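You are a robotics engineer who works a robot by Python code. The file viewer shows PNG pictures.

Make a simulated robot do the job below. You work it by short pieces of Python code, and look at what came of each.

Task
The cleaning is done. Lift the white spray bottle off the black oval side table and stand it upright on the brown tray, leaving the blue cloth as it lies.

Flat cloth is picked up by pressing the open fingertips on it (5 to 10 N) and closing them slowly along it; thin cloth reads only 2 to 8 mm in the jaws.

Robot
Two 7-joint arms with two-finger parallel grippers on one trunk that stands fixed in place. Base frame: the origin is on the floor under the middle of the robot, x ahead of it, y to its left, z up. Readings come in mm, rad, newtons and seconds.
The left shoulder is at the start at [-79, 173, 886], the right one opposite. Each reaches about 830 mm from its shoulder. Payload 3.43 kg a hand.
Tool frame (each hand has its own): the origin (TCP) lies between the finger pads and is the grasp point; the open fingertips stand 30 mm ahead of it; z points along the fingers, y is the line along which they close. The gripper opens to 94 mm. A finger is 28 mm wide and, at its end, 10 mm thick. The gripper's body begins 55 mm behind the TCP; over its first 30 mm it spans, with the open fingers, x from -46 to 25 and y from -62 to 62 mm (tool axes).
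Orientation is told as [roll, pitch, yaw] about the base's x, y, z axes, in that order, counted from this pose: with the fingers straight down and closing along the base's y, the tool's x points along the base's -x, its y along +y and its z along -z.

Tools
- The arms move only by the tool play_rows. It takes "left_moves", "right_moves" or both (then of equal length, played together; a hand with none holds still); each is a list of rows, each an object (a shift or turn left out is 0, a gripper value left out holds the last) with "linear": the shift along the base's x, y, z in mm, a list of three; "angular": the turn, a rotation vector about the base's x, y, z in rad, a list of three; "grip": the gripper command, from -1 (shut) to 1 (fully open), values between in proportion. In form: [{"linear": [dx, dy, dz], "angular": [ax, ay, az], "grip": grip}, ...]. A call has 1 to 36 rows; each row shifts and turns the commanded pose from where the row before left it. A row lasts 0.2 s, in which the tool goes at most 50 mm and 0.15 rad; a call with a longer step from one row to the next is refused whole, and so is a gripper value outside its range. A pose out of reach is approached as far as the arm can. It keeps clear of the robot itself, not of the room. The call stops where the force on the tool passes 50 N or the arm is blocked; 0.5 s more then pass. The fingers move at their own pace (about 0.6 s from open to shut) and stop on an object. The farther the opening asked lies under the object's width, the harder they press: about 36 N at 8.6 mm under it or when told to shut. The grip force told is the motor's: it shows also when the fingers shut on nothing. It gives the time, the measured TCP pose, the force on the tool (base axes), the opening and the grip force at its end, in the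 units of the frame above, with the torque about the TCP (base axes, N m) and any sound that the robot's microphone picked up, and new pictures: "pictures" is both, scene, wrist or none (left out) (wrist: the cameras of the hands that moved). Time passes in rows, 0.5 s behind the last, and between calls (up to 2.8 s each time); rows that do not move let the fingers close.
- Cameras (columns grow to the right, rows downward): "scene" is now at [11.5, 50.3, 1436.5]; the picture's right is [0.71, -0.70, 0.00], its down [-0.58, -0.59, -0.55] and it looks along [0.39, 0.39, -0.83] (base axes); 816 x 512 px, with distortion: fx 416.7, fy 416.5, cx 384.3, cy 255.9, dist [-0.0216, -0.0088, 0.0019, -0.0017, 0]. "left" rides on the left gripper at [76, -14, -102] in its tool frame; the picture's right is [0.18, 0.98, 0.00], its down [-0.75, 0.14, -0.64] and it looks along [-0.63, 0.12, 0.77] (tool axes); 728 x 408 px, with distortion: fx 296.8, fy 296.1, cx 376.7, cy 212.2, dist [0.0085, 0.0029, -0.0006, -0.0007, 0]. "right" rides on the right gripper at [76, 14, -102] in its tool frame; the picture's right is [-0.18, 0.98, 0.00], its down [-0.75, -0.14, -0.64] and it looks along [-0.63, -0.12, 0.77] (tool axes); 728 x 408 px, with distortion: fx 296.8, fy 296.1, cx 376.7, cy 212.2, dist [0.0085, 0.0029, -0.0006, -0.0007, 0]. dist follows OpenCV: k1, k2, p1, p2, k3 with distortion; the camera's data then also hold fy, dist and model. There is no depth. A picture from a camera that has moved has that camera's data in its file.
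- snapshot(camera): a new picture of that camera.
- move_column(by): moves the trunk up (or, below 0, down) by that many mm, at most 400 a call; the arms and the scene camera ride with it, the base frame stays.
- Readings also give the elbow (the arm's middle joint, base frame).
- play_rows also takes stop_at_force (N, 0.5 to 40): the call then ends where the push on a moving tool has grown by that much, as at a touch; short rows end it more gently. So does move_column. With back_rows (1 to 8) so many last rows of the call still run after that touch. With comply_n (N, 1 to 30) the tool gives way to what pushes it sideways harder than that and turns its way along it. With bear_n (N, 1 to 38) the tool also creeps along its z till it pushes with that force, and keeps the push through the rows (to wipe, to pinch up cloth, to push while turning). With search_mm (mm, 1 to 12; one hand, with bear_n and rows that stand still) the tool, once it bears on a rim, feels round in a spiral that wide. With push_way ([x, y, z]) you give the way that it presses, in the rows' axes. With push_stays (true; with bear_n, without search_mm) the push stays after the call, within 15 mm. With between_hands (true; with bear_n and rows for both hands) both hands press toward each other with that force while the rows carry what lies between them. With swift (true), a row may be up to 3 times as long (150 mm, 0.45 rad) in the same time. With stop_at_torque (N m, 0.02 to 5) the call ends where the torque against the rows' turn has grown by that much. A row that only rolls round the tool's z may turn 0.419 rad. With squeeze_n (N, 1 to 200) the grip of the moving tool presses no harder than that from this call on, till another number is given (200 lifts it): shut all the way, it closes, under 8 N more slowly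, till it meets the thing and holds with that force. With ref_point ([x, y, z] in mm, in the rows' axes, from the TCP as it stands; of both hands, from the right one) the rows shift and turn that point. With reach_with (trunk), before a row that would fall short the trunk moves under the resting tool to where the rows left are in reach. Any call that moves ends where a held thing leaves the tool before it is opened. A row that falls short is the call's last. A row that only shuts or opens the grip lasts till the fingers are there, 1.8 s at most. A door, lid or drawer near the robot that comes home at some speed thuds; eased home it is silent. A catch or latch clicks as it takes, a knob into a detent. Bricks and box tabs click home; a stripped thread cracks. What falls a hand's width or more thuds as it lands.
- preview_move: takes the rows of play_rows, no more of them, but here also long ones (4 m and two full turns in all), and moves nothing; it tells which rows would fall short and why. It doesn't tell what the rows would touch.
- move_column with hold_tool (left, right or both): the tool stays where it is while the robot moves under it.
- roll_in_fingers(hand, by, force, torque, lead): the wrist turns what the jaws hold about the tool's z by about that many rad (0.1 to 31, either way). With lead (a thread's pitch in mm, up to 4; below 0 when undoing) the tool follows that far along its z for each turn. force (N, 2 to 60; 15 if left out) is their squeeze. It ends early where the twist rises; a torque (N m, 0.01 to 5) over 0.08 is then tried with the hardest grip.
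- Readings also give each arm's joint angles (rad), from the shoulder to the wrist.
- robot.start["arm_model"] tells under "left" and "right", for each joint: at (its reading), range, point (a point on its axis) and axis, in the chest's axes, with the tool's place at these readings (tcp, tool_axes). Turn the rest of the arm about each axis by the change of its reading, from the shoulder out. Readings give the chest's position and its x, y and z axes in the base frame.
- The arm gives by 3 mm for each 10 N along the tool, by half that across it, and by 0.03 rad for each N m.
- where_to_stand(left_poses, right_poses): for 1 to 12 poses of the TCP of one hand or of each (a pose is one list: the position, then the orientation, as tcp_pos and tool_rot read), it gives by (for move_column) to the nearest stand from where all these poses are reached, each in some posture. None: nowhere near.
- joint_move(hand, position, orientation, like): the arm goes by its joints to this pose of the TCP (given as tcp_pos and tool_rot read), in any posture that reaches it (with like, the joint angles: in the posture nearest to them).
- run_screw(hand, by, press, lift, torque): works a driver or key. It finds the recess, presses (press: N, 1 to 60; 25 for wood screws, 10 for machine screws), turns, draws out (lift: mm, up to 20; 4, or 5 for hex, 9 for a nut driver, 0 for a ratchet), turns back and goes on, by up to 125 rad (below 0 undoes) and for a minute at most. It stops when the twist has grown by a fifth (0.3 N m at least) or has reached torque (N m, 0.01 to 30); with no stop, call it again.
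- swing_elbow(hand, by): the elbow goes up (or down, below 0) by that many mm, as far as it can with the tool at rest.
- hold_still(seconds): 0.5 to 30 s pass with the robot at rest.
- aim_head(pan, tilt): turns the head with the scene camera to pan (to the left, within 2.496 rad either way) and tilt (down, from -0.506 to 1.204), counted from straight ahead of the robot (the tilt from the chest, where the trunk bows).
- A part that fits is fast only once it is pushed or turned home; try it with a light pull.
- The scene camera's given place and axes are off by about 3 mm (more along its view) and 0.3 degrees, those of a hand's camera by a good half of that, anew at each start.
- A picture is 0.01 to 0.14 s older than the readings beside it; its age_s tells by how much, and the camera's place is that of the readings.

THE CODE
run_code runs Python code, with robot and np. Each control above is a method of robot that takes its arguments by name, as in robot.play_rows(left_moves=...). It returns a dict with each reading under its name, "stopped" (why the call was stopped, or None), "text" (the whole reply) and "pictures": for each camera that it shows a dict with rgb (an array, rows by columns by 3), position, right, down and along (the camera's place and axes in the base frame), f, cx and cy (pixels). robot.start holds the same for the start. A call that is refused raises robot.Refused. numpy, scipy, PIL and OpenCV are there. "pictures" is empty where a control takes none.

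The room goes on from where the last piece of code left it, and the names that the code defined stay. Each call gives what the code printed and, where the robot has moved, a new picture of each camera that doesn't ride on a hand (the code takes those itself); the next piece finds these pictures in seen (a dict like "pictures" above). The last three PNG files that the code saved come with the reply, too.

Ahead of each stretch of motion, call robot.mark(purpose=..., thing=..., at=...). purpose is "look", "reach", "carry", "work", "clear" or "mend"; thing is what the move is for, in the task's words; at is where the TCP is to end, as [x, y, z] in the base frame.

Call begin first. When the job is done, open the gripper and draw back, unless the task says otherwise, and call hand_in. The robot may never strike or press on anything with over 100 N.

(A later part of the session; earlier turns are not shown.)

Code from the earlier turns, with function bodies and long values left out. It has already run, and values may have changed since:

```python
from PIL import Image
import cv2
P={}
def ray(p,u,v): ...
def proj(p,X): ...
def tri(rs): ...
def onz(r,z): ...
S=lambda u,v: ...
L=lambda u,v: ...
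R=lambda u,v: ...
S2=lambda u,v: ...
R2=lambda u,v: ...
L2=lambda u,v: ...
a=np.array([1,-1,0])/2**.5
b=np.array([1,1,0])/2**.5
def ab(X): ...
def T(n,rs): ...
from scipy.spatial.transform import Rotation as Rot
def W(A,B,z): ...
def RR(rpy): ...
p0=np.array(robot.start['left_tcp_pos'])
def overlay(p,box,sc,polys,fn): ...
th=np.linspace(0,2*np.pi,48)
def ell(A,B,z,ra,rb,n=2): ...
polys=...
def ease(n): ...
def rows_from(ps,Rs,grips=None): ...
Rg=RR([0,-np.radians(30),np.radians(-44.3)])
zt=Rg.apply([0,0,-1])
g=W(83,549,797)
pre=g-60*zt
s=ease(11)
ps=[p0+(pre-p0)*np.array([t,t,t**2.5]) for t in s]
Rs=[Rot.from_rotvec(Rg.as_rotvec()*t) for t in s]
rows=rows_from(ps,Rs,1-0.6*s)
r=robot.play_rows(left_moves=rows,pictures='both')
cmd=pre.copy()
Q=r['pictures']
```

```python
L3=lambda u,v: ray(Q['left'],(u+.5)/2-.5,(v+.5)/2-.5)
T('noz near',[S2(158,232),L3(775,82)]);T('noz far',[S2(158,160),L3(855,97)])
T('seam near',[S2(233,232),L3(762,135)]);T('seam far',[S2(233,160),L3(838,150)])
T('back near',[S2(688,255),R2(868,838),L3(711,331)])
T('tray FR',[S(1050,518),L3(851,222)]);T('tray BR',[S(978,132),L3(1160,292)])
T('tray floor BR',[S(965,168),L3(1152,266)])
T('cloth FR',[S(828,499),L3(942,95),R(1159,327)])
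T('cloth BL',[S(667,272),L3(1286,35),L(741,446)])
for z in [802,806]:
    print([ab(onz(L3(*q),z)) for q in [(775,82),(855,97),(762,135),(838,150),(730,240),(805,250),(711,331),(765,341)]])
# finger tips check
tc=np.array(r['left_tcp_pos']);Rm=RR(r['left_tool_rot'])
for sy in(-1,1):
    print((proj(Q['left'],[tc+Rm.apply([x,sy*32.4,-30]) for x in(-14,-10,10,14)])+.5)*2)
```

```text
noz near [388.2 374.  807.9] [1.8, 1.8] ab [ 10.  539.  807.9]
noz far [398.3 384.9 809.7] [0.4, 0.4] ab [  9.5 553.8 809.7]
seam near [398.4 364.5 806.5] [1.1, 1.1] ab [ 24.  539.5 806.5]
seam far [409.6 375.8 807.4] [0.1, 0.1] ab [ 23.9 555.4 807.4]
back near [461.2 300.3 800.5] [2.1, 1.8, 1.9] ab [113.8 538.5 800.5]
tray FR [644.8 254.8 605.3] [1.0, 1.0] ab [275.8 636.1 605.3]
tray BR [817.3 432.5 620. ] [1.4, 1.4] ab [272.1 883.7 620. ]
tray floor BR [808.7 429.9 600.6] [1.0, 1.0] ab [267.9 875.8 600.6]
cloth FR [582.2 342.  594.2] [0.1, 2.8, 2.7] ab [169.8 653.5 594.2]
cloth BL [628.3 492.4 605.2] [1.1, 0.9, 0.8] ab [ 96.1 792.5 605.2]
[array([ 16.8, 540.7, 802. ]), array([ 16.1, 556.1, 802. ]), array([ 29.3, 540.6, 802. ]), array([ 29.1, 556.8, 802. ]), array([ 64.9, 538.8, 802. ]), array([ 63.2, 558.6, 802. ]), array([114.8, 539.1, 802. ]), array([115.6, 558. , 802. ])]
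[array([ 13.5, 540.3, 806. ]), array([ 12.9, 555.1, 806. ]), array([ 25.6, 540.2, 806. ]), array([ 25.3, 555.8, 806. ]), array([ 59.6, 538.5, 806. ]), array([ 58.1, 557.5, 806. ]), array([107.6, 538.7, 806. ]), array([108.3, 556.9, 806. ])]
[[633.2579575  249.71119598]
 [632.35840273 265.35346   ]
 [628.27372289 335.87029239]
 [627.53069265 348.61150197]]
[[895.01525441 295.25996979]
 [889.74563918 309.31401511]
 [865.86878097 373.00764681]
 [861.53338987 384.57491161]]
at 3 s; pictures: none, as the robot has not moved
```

```python
g=W(83,549.3,799)
s=np.array([0,.2,.55,.85,1])
rows=rows_from([cmd+(g-cmd)*t for t in s],[Rg]*len(s),[.4,.4,.3,.15,0])
rows+=[{'grip':-0.3},{'grip':-0.55},{'grip':-1}]
robot.mark(purpose='reach',thing='white spray bottle',at=[float(v) for v in g])
r=robot.play_rows(left_moves=rows,pictures='both'); print(r['text'])
cmd=g.copy()
Q2=r['pictures']
overlay(Q2['left'],(0,0,728,408),2,[],'l.png')
overlay(Q2['scene'],(300,140,560,340),5,polys[:1],'s.png')
Q2['right']=robot.snapshot(camera='right')['pictures']['right']
overlay(Q2['right'],(440,0,728,270),4,polys[:1],'r.png')
```

```text
time_s: 5.1
left_tcp_pos: [447.0, 329.6, 798.5]
left_tool_rot: [-0.002, -0.521, -0.771]
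left_ft_force: [0.3, 0.2, -0.1]
left_mean force: [0.1, 0.07, 0.29]
left_moment: [-0.01, 0.0, -0.01]
left_grip_width: 22.3
left_gripper_force: 34.9
left_joint angles: [0.456, 0.394, 0.155, 1.431, 0.225, 0.829, -1.347]
left_elbow: [111.8, 329.5, 1097.5]
right_tcp_pos: [359.4, 56.1, 902.5]
right_tool_rot: [-0.002, -0.001, -0.001]
right_ft_force: [-0.5, 0.5, -0.6]
right_mean force: [0.16, 0.2, -0.15]
right_moment: [0.0, -0.01, 0.02]
right_grip_width: 94.0
right_gripper_force: 0.0
right_joint angles: [-0.744, 0.574, -0.086, 1.267, -0.356, 1.374, 0.717]
right_elbow: [129.0, -130.2, 1134.3]
left joints allow a turn about the tool's z of: [2.443, -4.712]
trunk travel left (down, up): [-161.0, 174.0]
chest position: [-108.0, 0.4, 891.4]
chest axes: [[0.9807, 0.0, -0.1955], [0.0, 1.0, 0.0], [0.1955, 0.0, 0.9807]]
head pan, tilt: [0.792, 0.984]
at 5 s; pictures: scene, l.png, s.png, r.png
```

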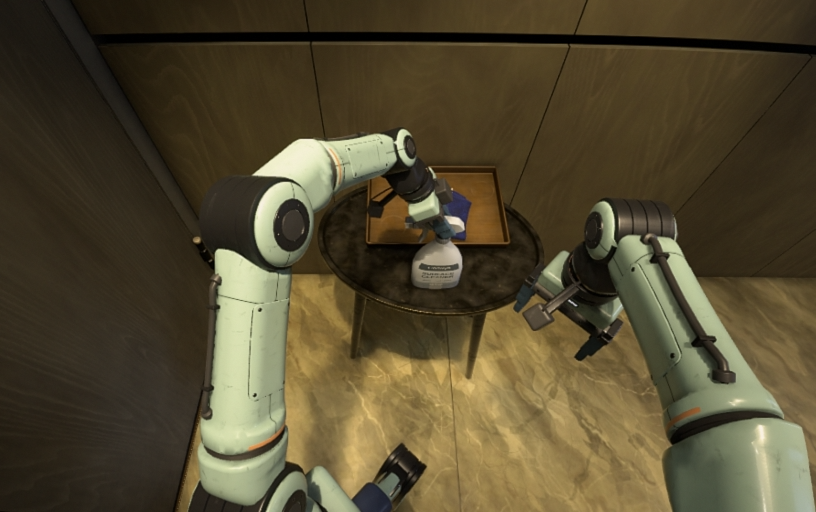

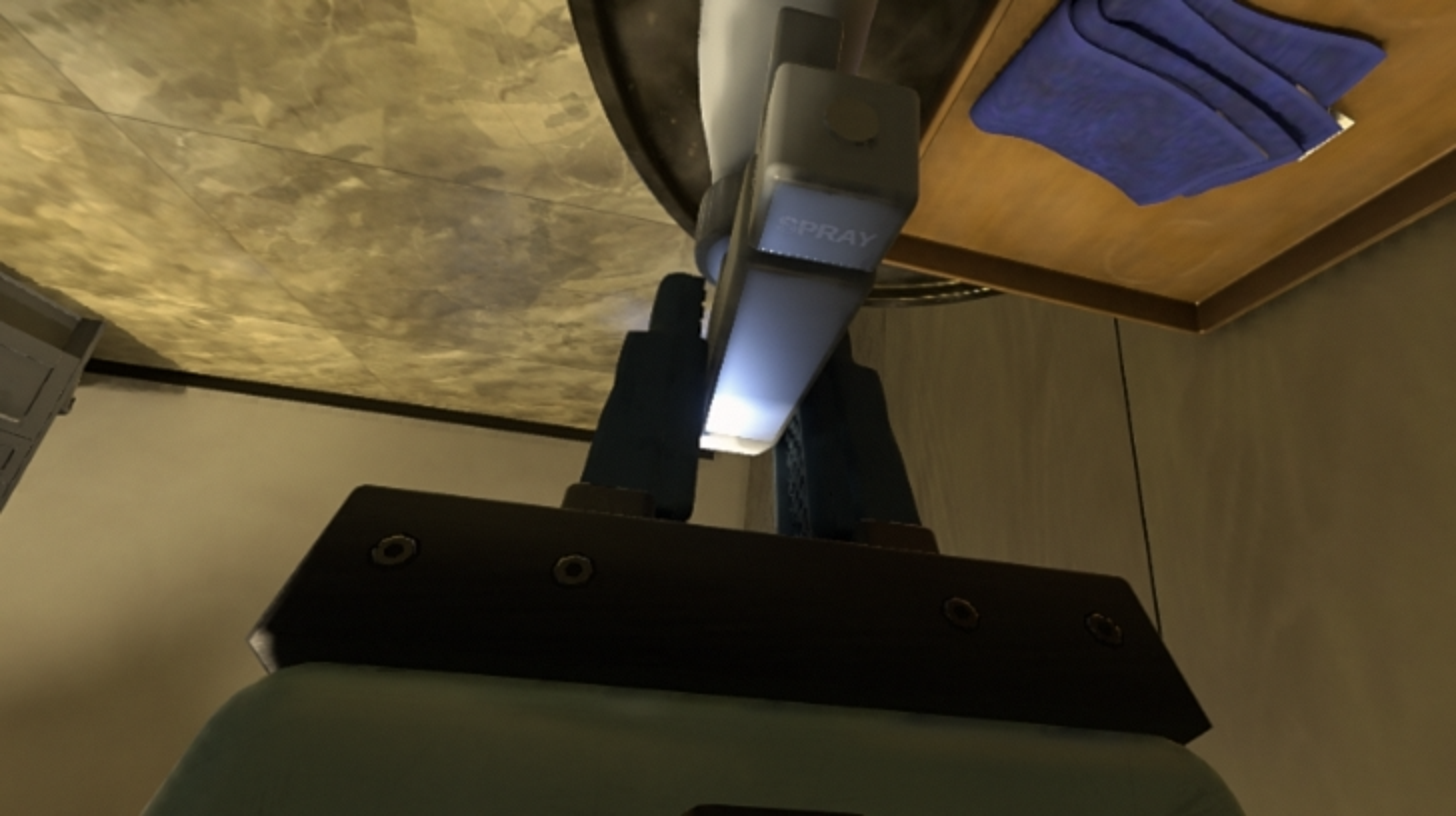

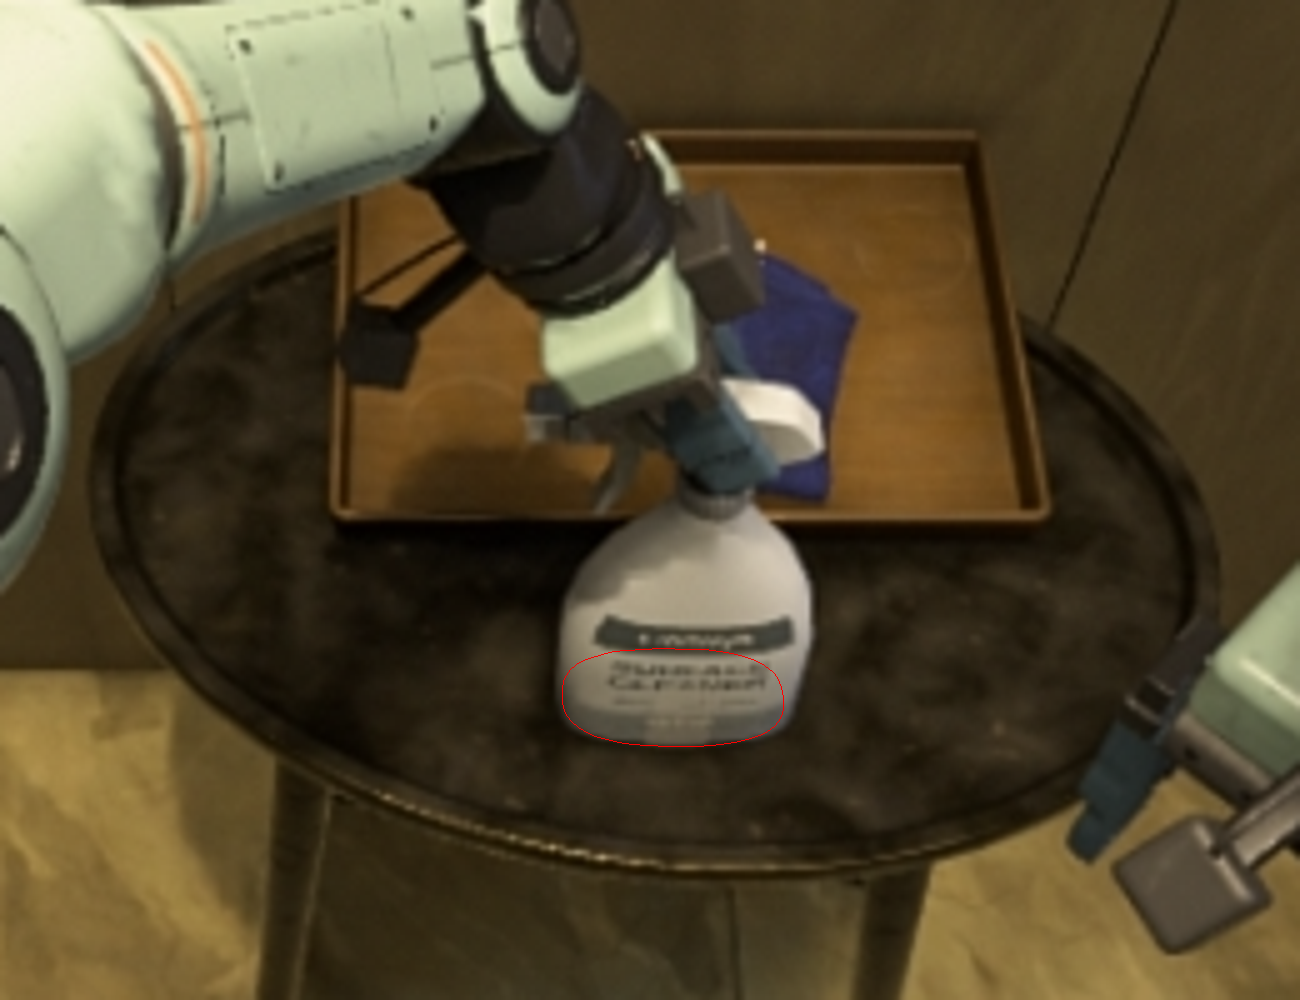

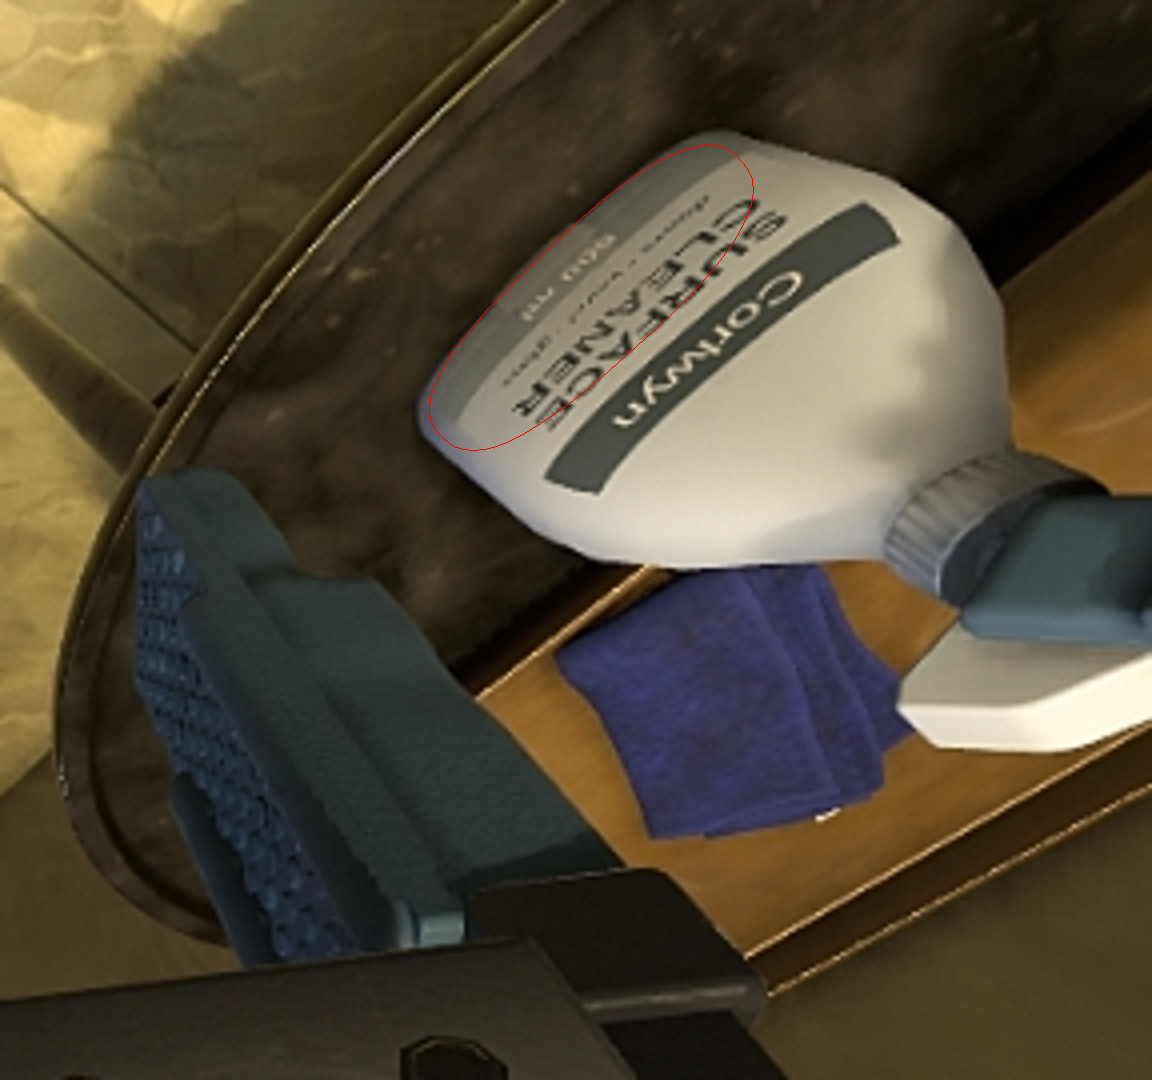

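```python
L4=lambda u,v: ray(Q2['left'],(u+.5)/2-.5,(v+.5)/2-.5)
R4=lambda u,v: ray(Q2['right'],440+(u+.5)/4-.5,(v+.5)/4-.5)
T('tray BR',[S(978,132),L3(1160,292),L4(1202,333)])
T('tray BR LL',[L3(1160,292),L4(1202,333)])
T('floor BR',[S(965,168),L3(1152,266),L4(1196,303)])
T('floor BR LL',[L3(1152,266),L4(1196,303)])
T('cloth FR LL',[L3(942,95),L4(971,117),L(567,373)])
T('cloth BL LL',[L3(1286,35),L4(1387,52),L(741,446)])
def plane(r1,r2):
    n=np.cross(r1[1],r2[1]); n/=np.linalg.norm(n); return n,n@r1[0]
def line(pls,axis,vals):
    for v in vals:
        A=np.array([p[0] for p in pls]+[axis]);B=np.array([p[1] for p in pls]+[v])
        X=np.linalg.lstsq(A,B,rcond=None)[0]; print('  ',ab(X),(A@X-B).round(1))
print('right floor edge');line([plane(S(1022,505),S(965,168)),plane(L3(868,199),L3(1152,266)),plane(L4(902,234),L4(1196,303))],b,[650,870])
print('right rim');line([plane(S(1050,505),S(980,135)),plane(L3(857,227),L3(1155,293)),plane(L4(885,264),L4(1198,333))],b,[650,870])
print('back rim');line([plane(S(500,133),S(975,135)),plane(R4(770,993),R4(1150,786))],a,[100,200])
print('back floor');line([plane(S(500,166),S(960,168)),plane(R4(748,957),R4(1150,724))],a,[100,200])
print('front rim');line([plane(S(350,517),S(1040,519)),plane(R4(480,697),R4(650,566))],a,[150,200])
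print('front rim L');line([plane(S(350,517),S(1040,519)),plane(L2(690,690),L2(1195,345))],a,[0,150])
# vanishing direction of side edges in scene
n1=plane(S(1046,505),S(977,135))[0]; n2=plane(S(335,510),S(346,200))[0]; n3=plane(L(820,183),L(925,358))[0]
for u,v in[(n1,n2),(n1,n3)]:
    d=np.cross(u,v);d/=np.linalg.norm(d);print(ab(d*100))
```

```text
tray BR [818.  431.2 617.8] [3.5, 0.6, 4.1] ab [273.5 883.3 617.8]
tray BR LL [876.6 432.3 584.8] [0.7, 0.7] ab [314.2 925.5 584.8]
floor BR [810.3 429.5 597.7] [2.7, 0.8, 3.2] ab [269.3 876.7 597.7]
floor BR LL [858.8 430.3 567.9] [0.3, 0.3] ab [303.  911.5 567.9]
cloth FR LL [610.1 335.1 563.2] [1.7, 0.8, 1.9] ab [194.5 668.4 563.2]
cloth BL LL [644.5 495.4 586.8] [1.3, 0.7, 0.6] ab [105.4 806.  586.8]
right floor edge
   [268.9 650.  587.3] [ 0.1 -1.2  1.1  0. ]
   [269.  870.  597.2] [ 0.1 -1.1  1.   0. ]
right rim
   [275.5 650.  608.5] [ 0.1 -1.2  1.1  0. ]
   [273.6 870.  617.9] [ 0.1 -1.1  1.   0. ]
back rim
   [100.  897.1 605.6] [ 0. -0.  0.]
   [200.  897.9 605.3] [ 0. -0.  0.]
back floor
   [100.  889.7 587.2] [-0.  0.  0.]
   [200.  886.9 590.6] [-0.  0.  0.]
front rim
   [150.  638.2 598.9] [0. 0. 0.]
   [200.  640.3 596.4] [ 0. -0. -0.]
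front rim L
   [ -0.  639.2 596.4] [-0.  0. -0.]
   [150.  640.7 595.4] [-0.  0.  0.]
[ -0.1 100.    2.6]
[-0.9 99.9  4.9]
at 5 s; pictures: none, as the robot has not moved
```

```python
c0=W(88,549,575); c1=W(10,724,604)
def sm(t): t=np.clip(t,0,1); return t*t*(3-2*t)
N=22; ps=[];Rs=[]
for i in range(N+1):
    h=sm((i-3)/16)
    z=575+62*sm(i/7)-(637-604)*sm((i-16.5)/5.5)
    c=c0+(c1-c0)*h; c[2]=z
    Rd=Rot.from_rotvec(a*0.033*h)*Rot.from_rotvec([0,0,np.radians(76)*h])
    ps.append(c+Rd.apply(g-c0));Rs.append(Rd*Rg)
rows=rows_from(ps,Rs)
print(max(np.linalg.norm(x['angular']) for x in rows))
pv=robot.preview_move(left_moves=rows+[{'linear':[0,0,-28]}])['text'];print(pv)
if 'every row' in pv:
    robot.mark(purpose='carry',thing='white spray bottle',at=[float(v) for v in ps[-1]-[0,0,17]])
    r=robot.play_rows(left_moves=rows,pictures='both'); print(r['text']);print(ps[-1])
    cmd=ps[-1];Rc=Rs[-1]
    Q3=r['pictures']
    foot=[c1+Rd.apply(p-c0) for p in ell(88,549,575,55,28,2.6)]
    foot2=[p-[0,0,17] for p in foot]
    overlay(Q3['left'],(0,0,728,408),2,[],'l.png')
    overlay(Q3['scene'],(300,100,560,300),5,[foot,foot2],'s.png')
    Q3['right']=robot.snapshot(camera='right')['pictures']['right']
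    overlay(Q3['right'],(440,0,728,270),4,[foot,foot2],'r.png')
```

```text
0.12374525707167844
every row is in reach
time_s: 10.2
left_tcp_pos: [510.1, 496.5, 826.7]
left_tool_rot: [0.013, -0.555, 0.55]
left_ft_force: [0.3, 0.1, -3.7]
left_moment: [0.0, 0.03, 0.03]
left_grip_width: 22.3
left_gripper_force: 35.3
left_joint angles: [0.161, 0.572, -0.375, 1.028, -0.099, 0.686, 0.122]
left_elbow: [158.9, 301.1, 1064.9]
right_tcp_pos: [359.6, 56.3, 902.4]
right_tool_rot: [-0.002, -0.001, -0.001]
right_ft_force: [-0.8, 0.5, 0.6]
right_moment: [0.02, 0.03, 0.0]
right_grip_width: 94.0
right_gripper_force: 0.0
right_joint angles: [-0.744, 0.574, -0.086, 1.267, -0.356, 1.374, 0.717]
right_elbow: [129.0, -130.2, 1134.3]
left joints allow a turn about the tool's z of: [3.491, -3.316]
trunk travel left (down, up): [-161.0, 174.0]
chest position: [-107.8, 0.5, 891.4]
chest axes: [[0.9807, 0.0, -0.1956], [0.0, 1.0, -0.0002], [0.1956, 0.0002, 0.9807]]
head pan, tilt: [0.792, 0.984]
[509.35188458 497.3320567  827.72036792]
at 10 s; pictures: scene, l.png, s.png, r.png
```

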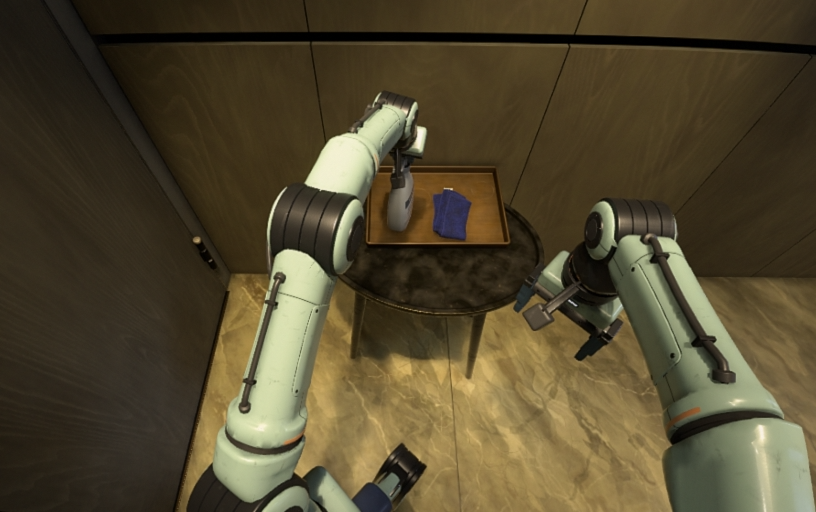

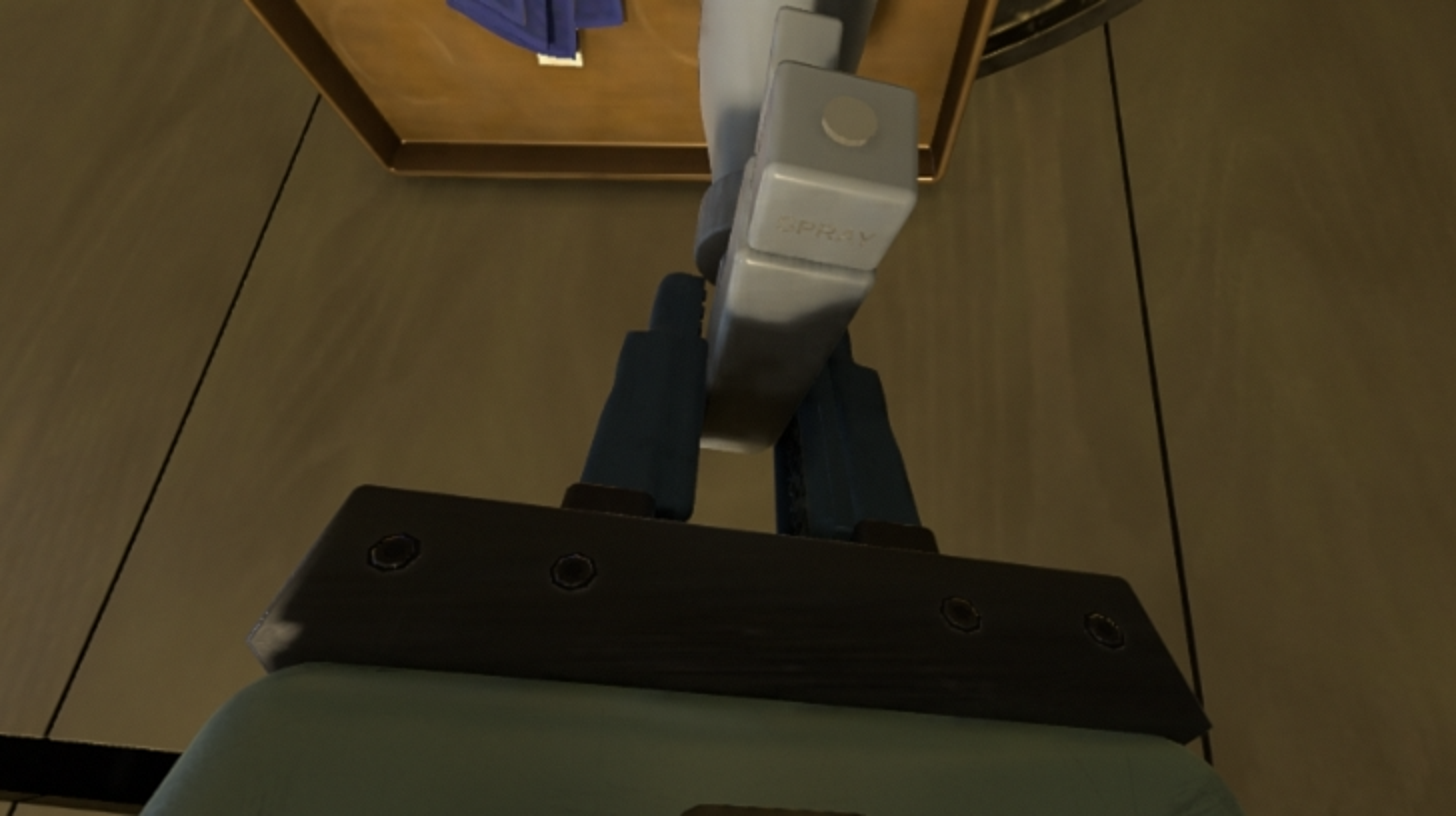

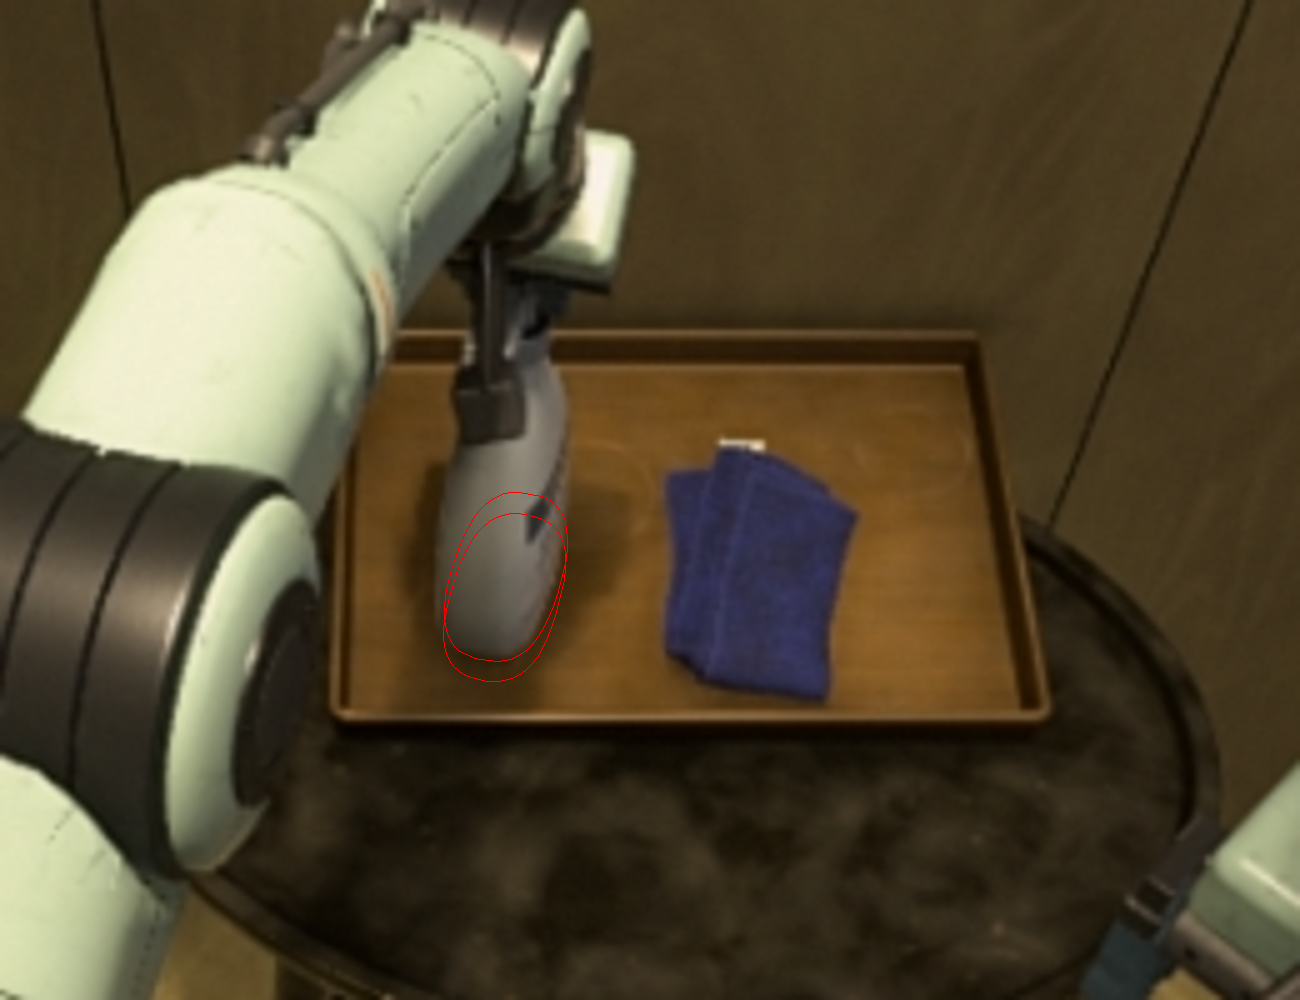

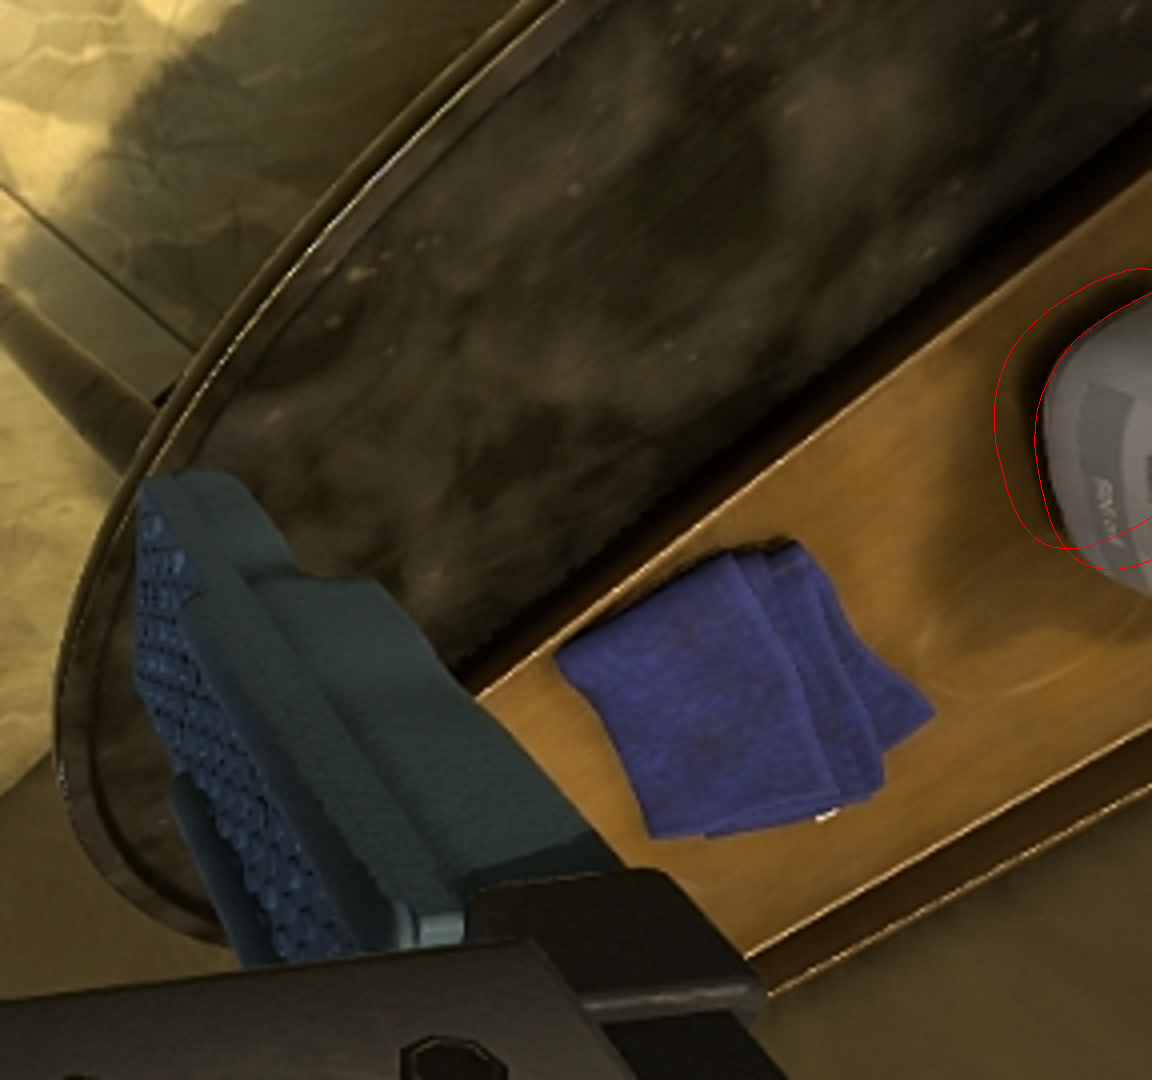

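```python
rows=[{'linear':[0,0,-4]}]*2+[{'linear':[0,0,-2]}]*11
r=robot.play_rows(left_moves=rows,stop_at_force=3.0,pictures='both'); print(r['text'])
Q4=r['pictures']
overlay(Q4['left'],(0,0,728,408),2,[],'l.png')
overlay(Q4['scene'],(300,100,560,300),5,[foot2],'s.png')
Q4['right']=robot.snapshot(camera='right')['pictures']['right']
overlay(Q4['right'],(440,0,728,270),4,[foot2],'r.png')
```

```text
time_s: 12.8
left_tcp_pos: [509.7, 497.0, 808.6]
left_tool_rot: [0.012, -0.558, 0.55]
left_ft_force: [0.9, -0.4, -2.5]
left_moment: [0.02, -0.08, 0.02]
left_grip_width: 22.4
left_gripper_force: 35.5
left_joint angles: [0.169, 0.59, -0.374, 1.058, -0.098, 0.635, 0.124]
left_elbow: [161.3, 300.9, 1059.2]
right_tcp_pos: [359.5, 56.2, 902.4]
right_tool_rot: [-0.002, -0.001, -0.001]
right_ft_force: [-0.6, 0.7, 0.6]
right_moment: [-0.04, 0.0, -0.02]
right_grip_width: 94.0
right_gripper_force: 0.0
right_joint angles: [-0.744, 0.574, -0.086, 1.267, -0.356, 1.374, 0.717]
right_elbow: [129.0, -130.2, 1134.3]
left joints allow a turn about the tool's z of: [3.491, -3.316]
trunk travel left (down, up): [-161.0, 174.0]
chest position: [-107.9, 0.5, 891.4]
chest axes: [[0.9807, 0.0, -0.1955], [0.0, 1.0, -0.0001], [0.1955, 0.0001, 0.9807]]
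head pan, tilt: [0.792, 0.984]
stopped in row 11 (left hand): the force on the tool changed by as much as was asked; the commanded pose now lies on the row's line, as far along as the tool got
at 13 s; pictures: scene, l.png, s.png, r.png
```

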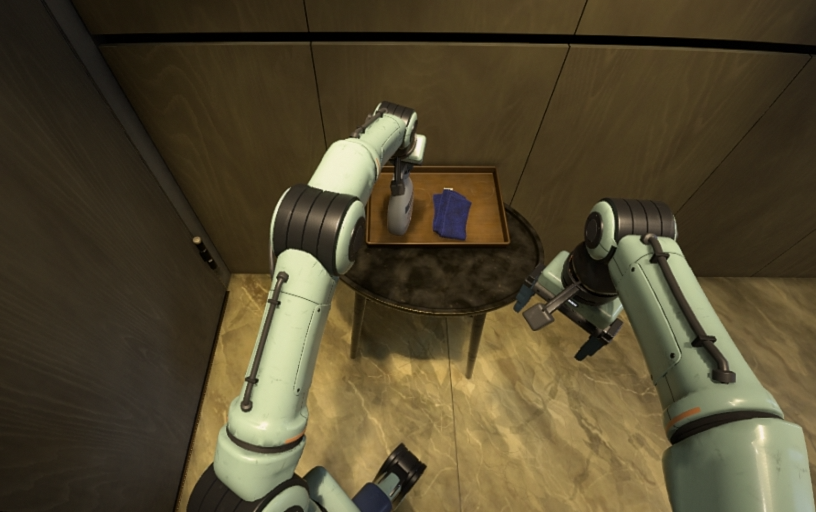

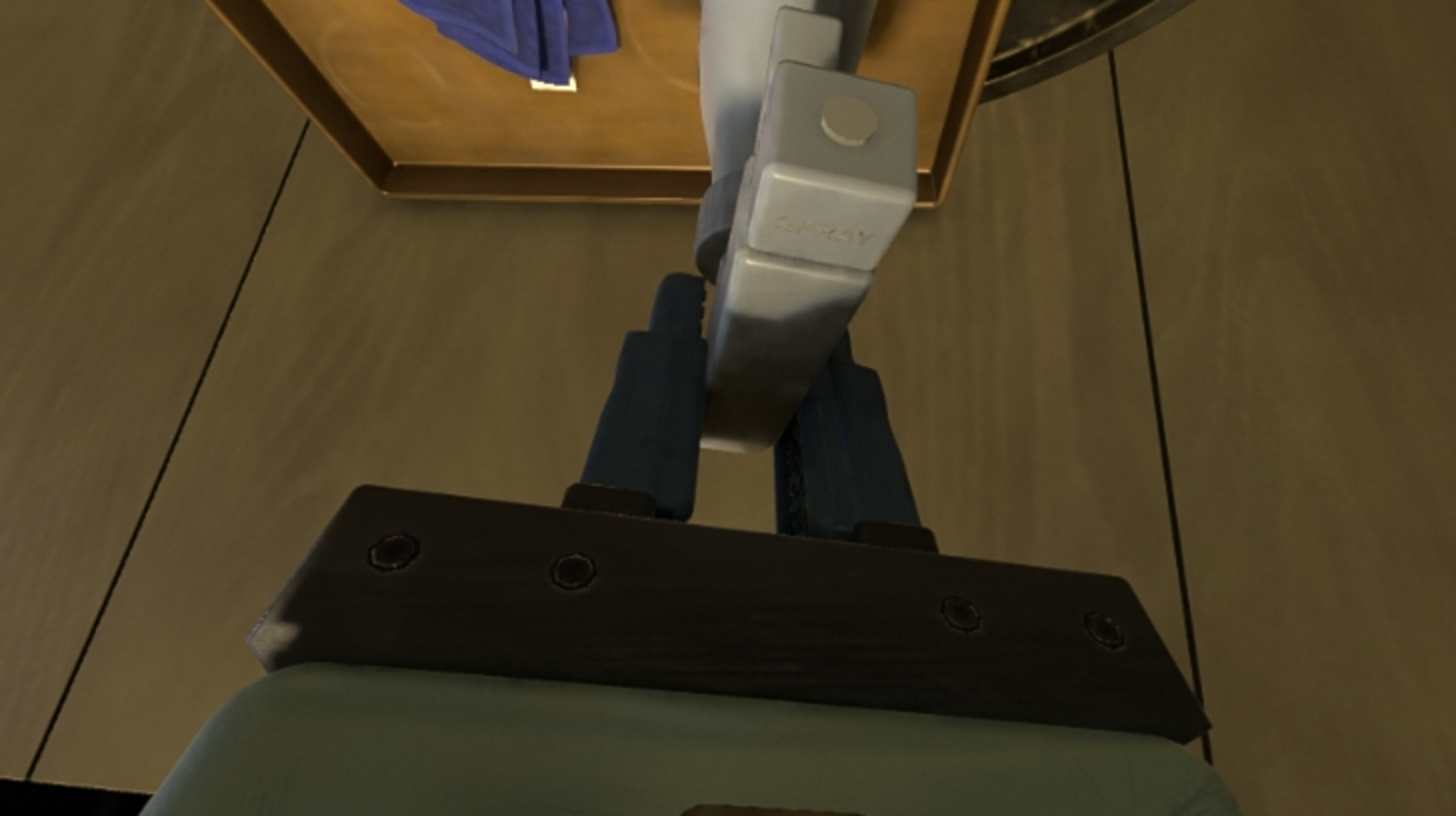

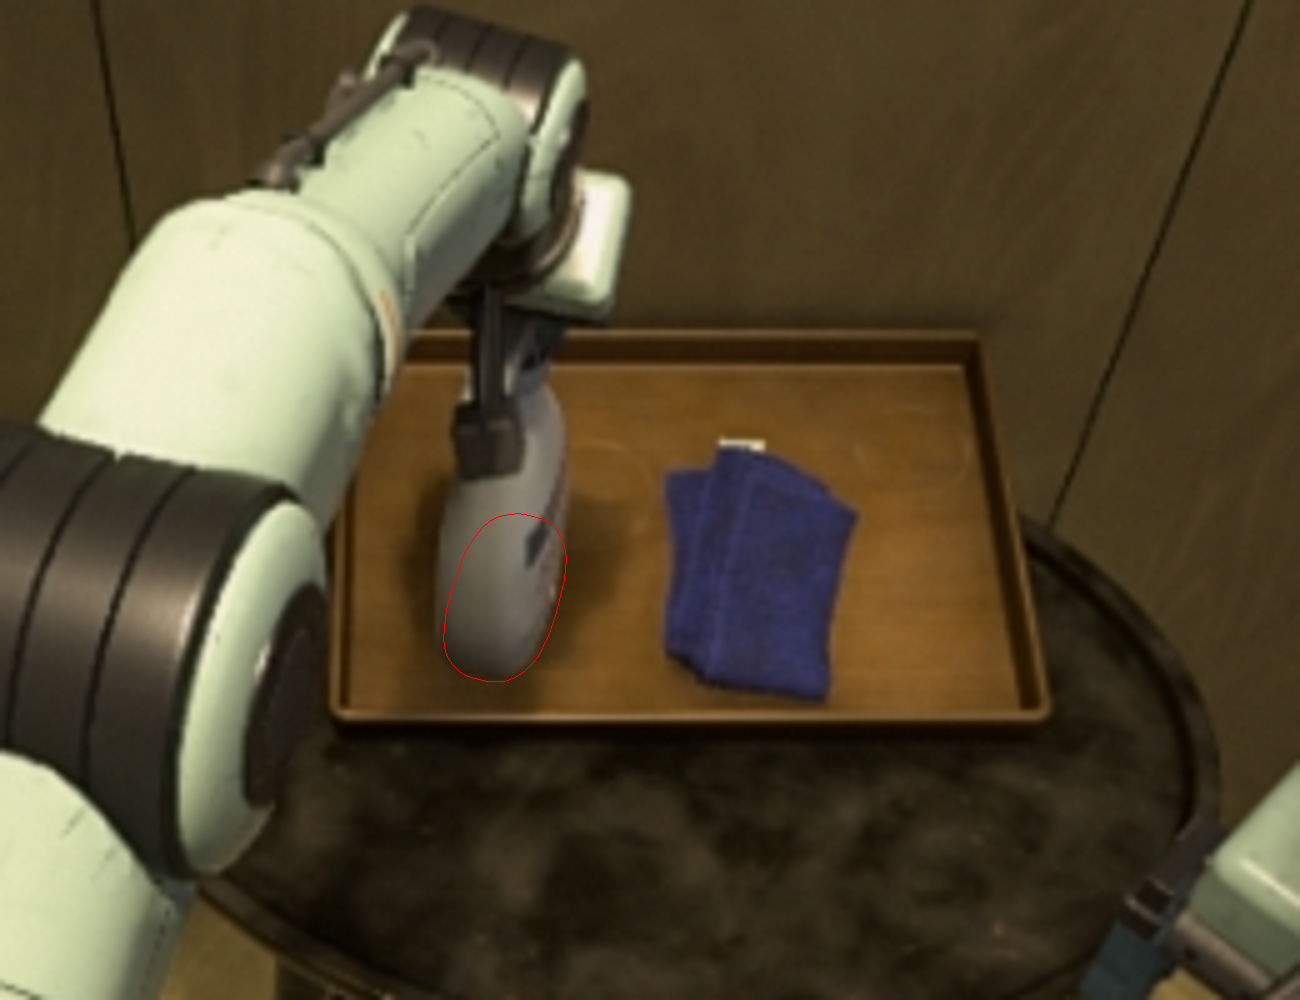

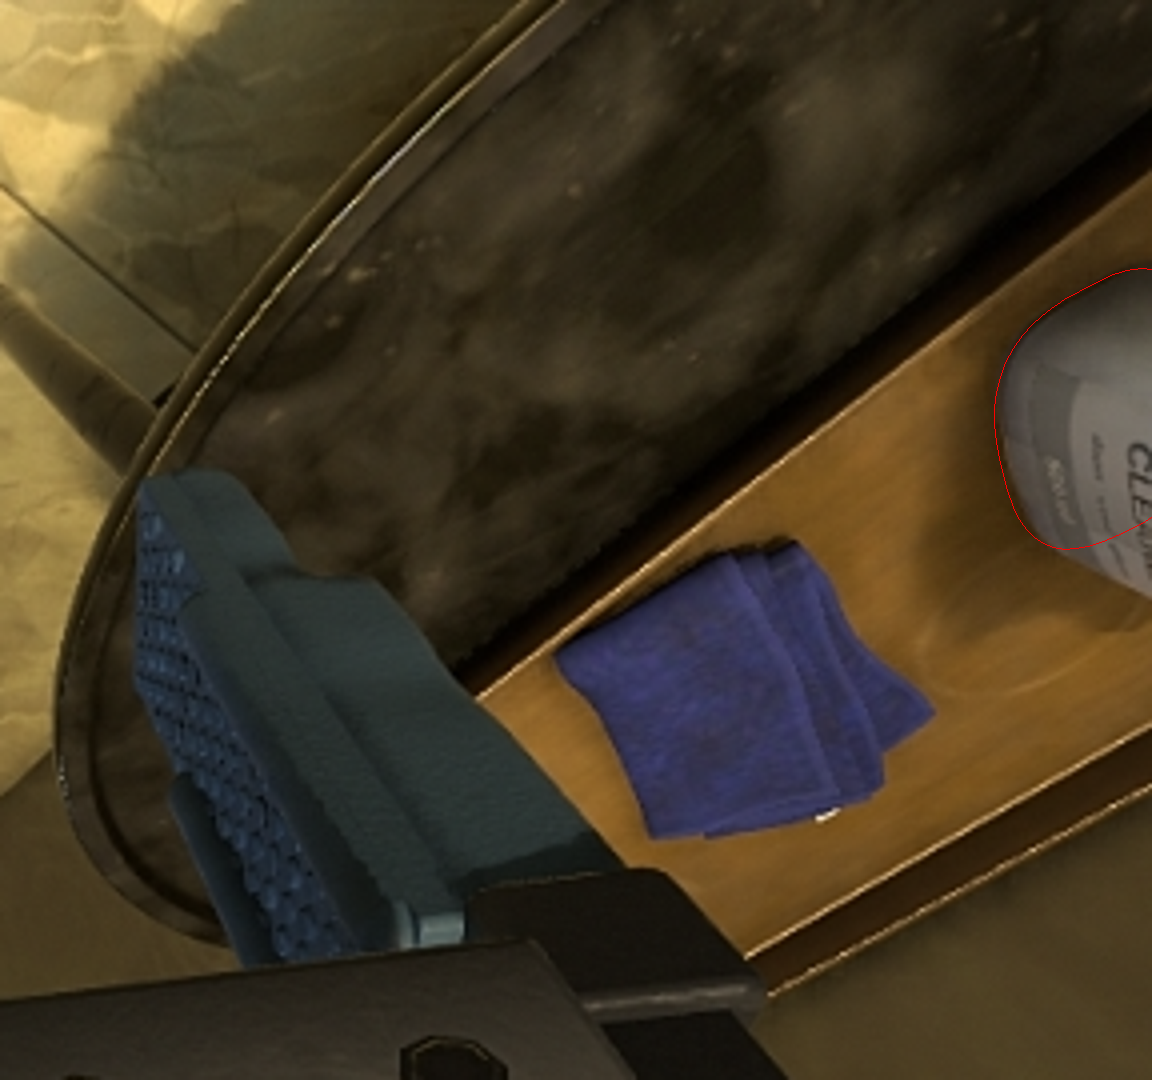

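```python
r=robot.play_rows(left_moves=[{'linear':[0,0,-1.0]}]); print(r['left_tcp_pos'],r['left_ft_force'],r['left_moment'])
if r['left_ft_force'][2]>-2.0:
    here=np.array(r['left_tcp_pos']); zt=Rc.apply([0,0,-1]); hz=np.array([zt[0],zt[1],0]);hz/=np.linalg.norm(hz)
    s=ease(8)
    ps=[here-zt*130*t-hz*50*t**3 for t in s]
    rows=[{'grip':-0.45},{'grip':-0.3},{'grip':0.0},{'grip':0.4}]+rows_from(ps,[Rc]*9,[.4,.7,1,1,1,1,1,1,1])
    pv=robot.preview_move(left_moves=rows)['text'];print(pv)
    if 'every row' in pv:
        robot.mark(purpose='clear',thing='white spray bottle',at=[float(v) for v in ps[-1]])
        r=robot.play_rows(left_moves=rows,pictures='both'); print(r['text'])
        Q5=r['pictures']
        overlay(Q5['left'],(0,0,728,408),2,[],'l.png')
        overlay(Q5['scene'],(300,100,560,300),5,[foot2],'s.png')
        Q5['right']=robot.snapshot(camera='right')['pictures']['right']
        overlay(Q5['right'],(440,0,728,270),4,[foot2],'r.png')
```

```text
[509.8, 497.1, 808.6] [-0.1, -0.4, -1.7] [-0.03, -0.04, -0.01]
every row is in reach
time_s: 16.5
left_tcp_pos: [408.3, 434.2, 917.1]
left_tool_rot: [0.008, -0.555, 0.551]
left_ft_force: [0.7, 1.0, 0.0]
left_moment: [-0.01, -0.06, 0.01]
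left_grip_width: 93.8
left_gripper_force: 0.1
left_joint angles: [-0.201, 0.091, -0.506, 1.566, -0.478, 0.686, 0.417]
left_elbow: [41.2, 285.8, 1162.5]
right_tcp_pos: [359.4, 56.1, 902.4]
right_tool_rot: [-0.002, -0.001, -0.001]
right_ft_force: [-0.7, -1.4, 0.3]
right_moment: [0.01, 0.0, -0.03]
right_grip_width: 94.0
right_gripper_force: 0.1
right_joint angles: [-0.744, 0.574, -0.086, 1.267, -0.356, 1.374, 0.717]
right_elbow: [129.0, -130.2, 1134.3]
left joints allow a turn about the tool's z of: [3.491, -2.618]
trunk travel left (down, up): [-161.0, 174.0]
chest position: [-108.0, 0.4, 891.4]
chest axes: [[0.9807, 0.0, -0.1955], [0.0, 1.0, 0.0], [0.1955, 0.0, 0.9807]]
head pan, tilt: [0.792, 0.984]
at 16 s; pictures: scene, l.png, s.png, r.png
```

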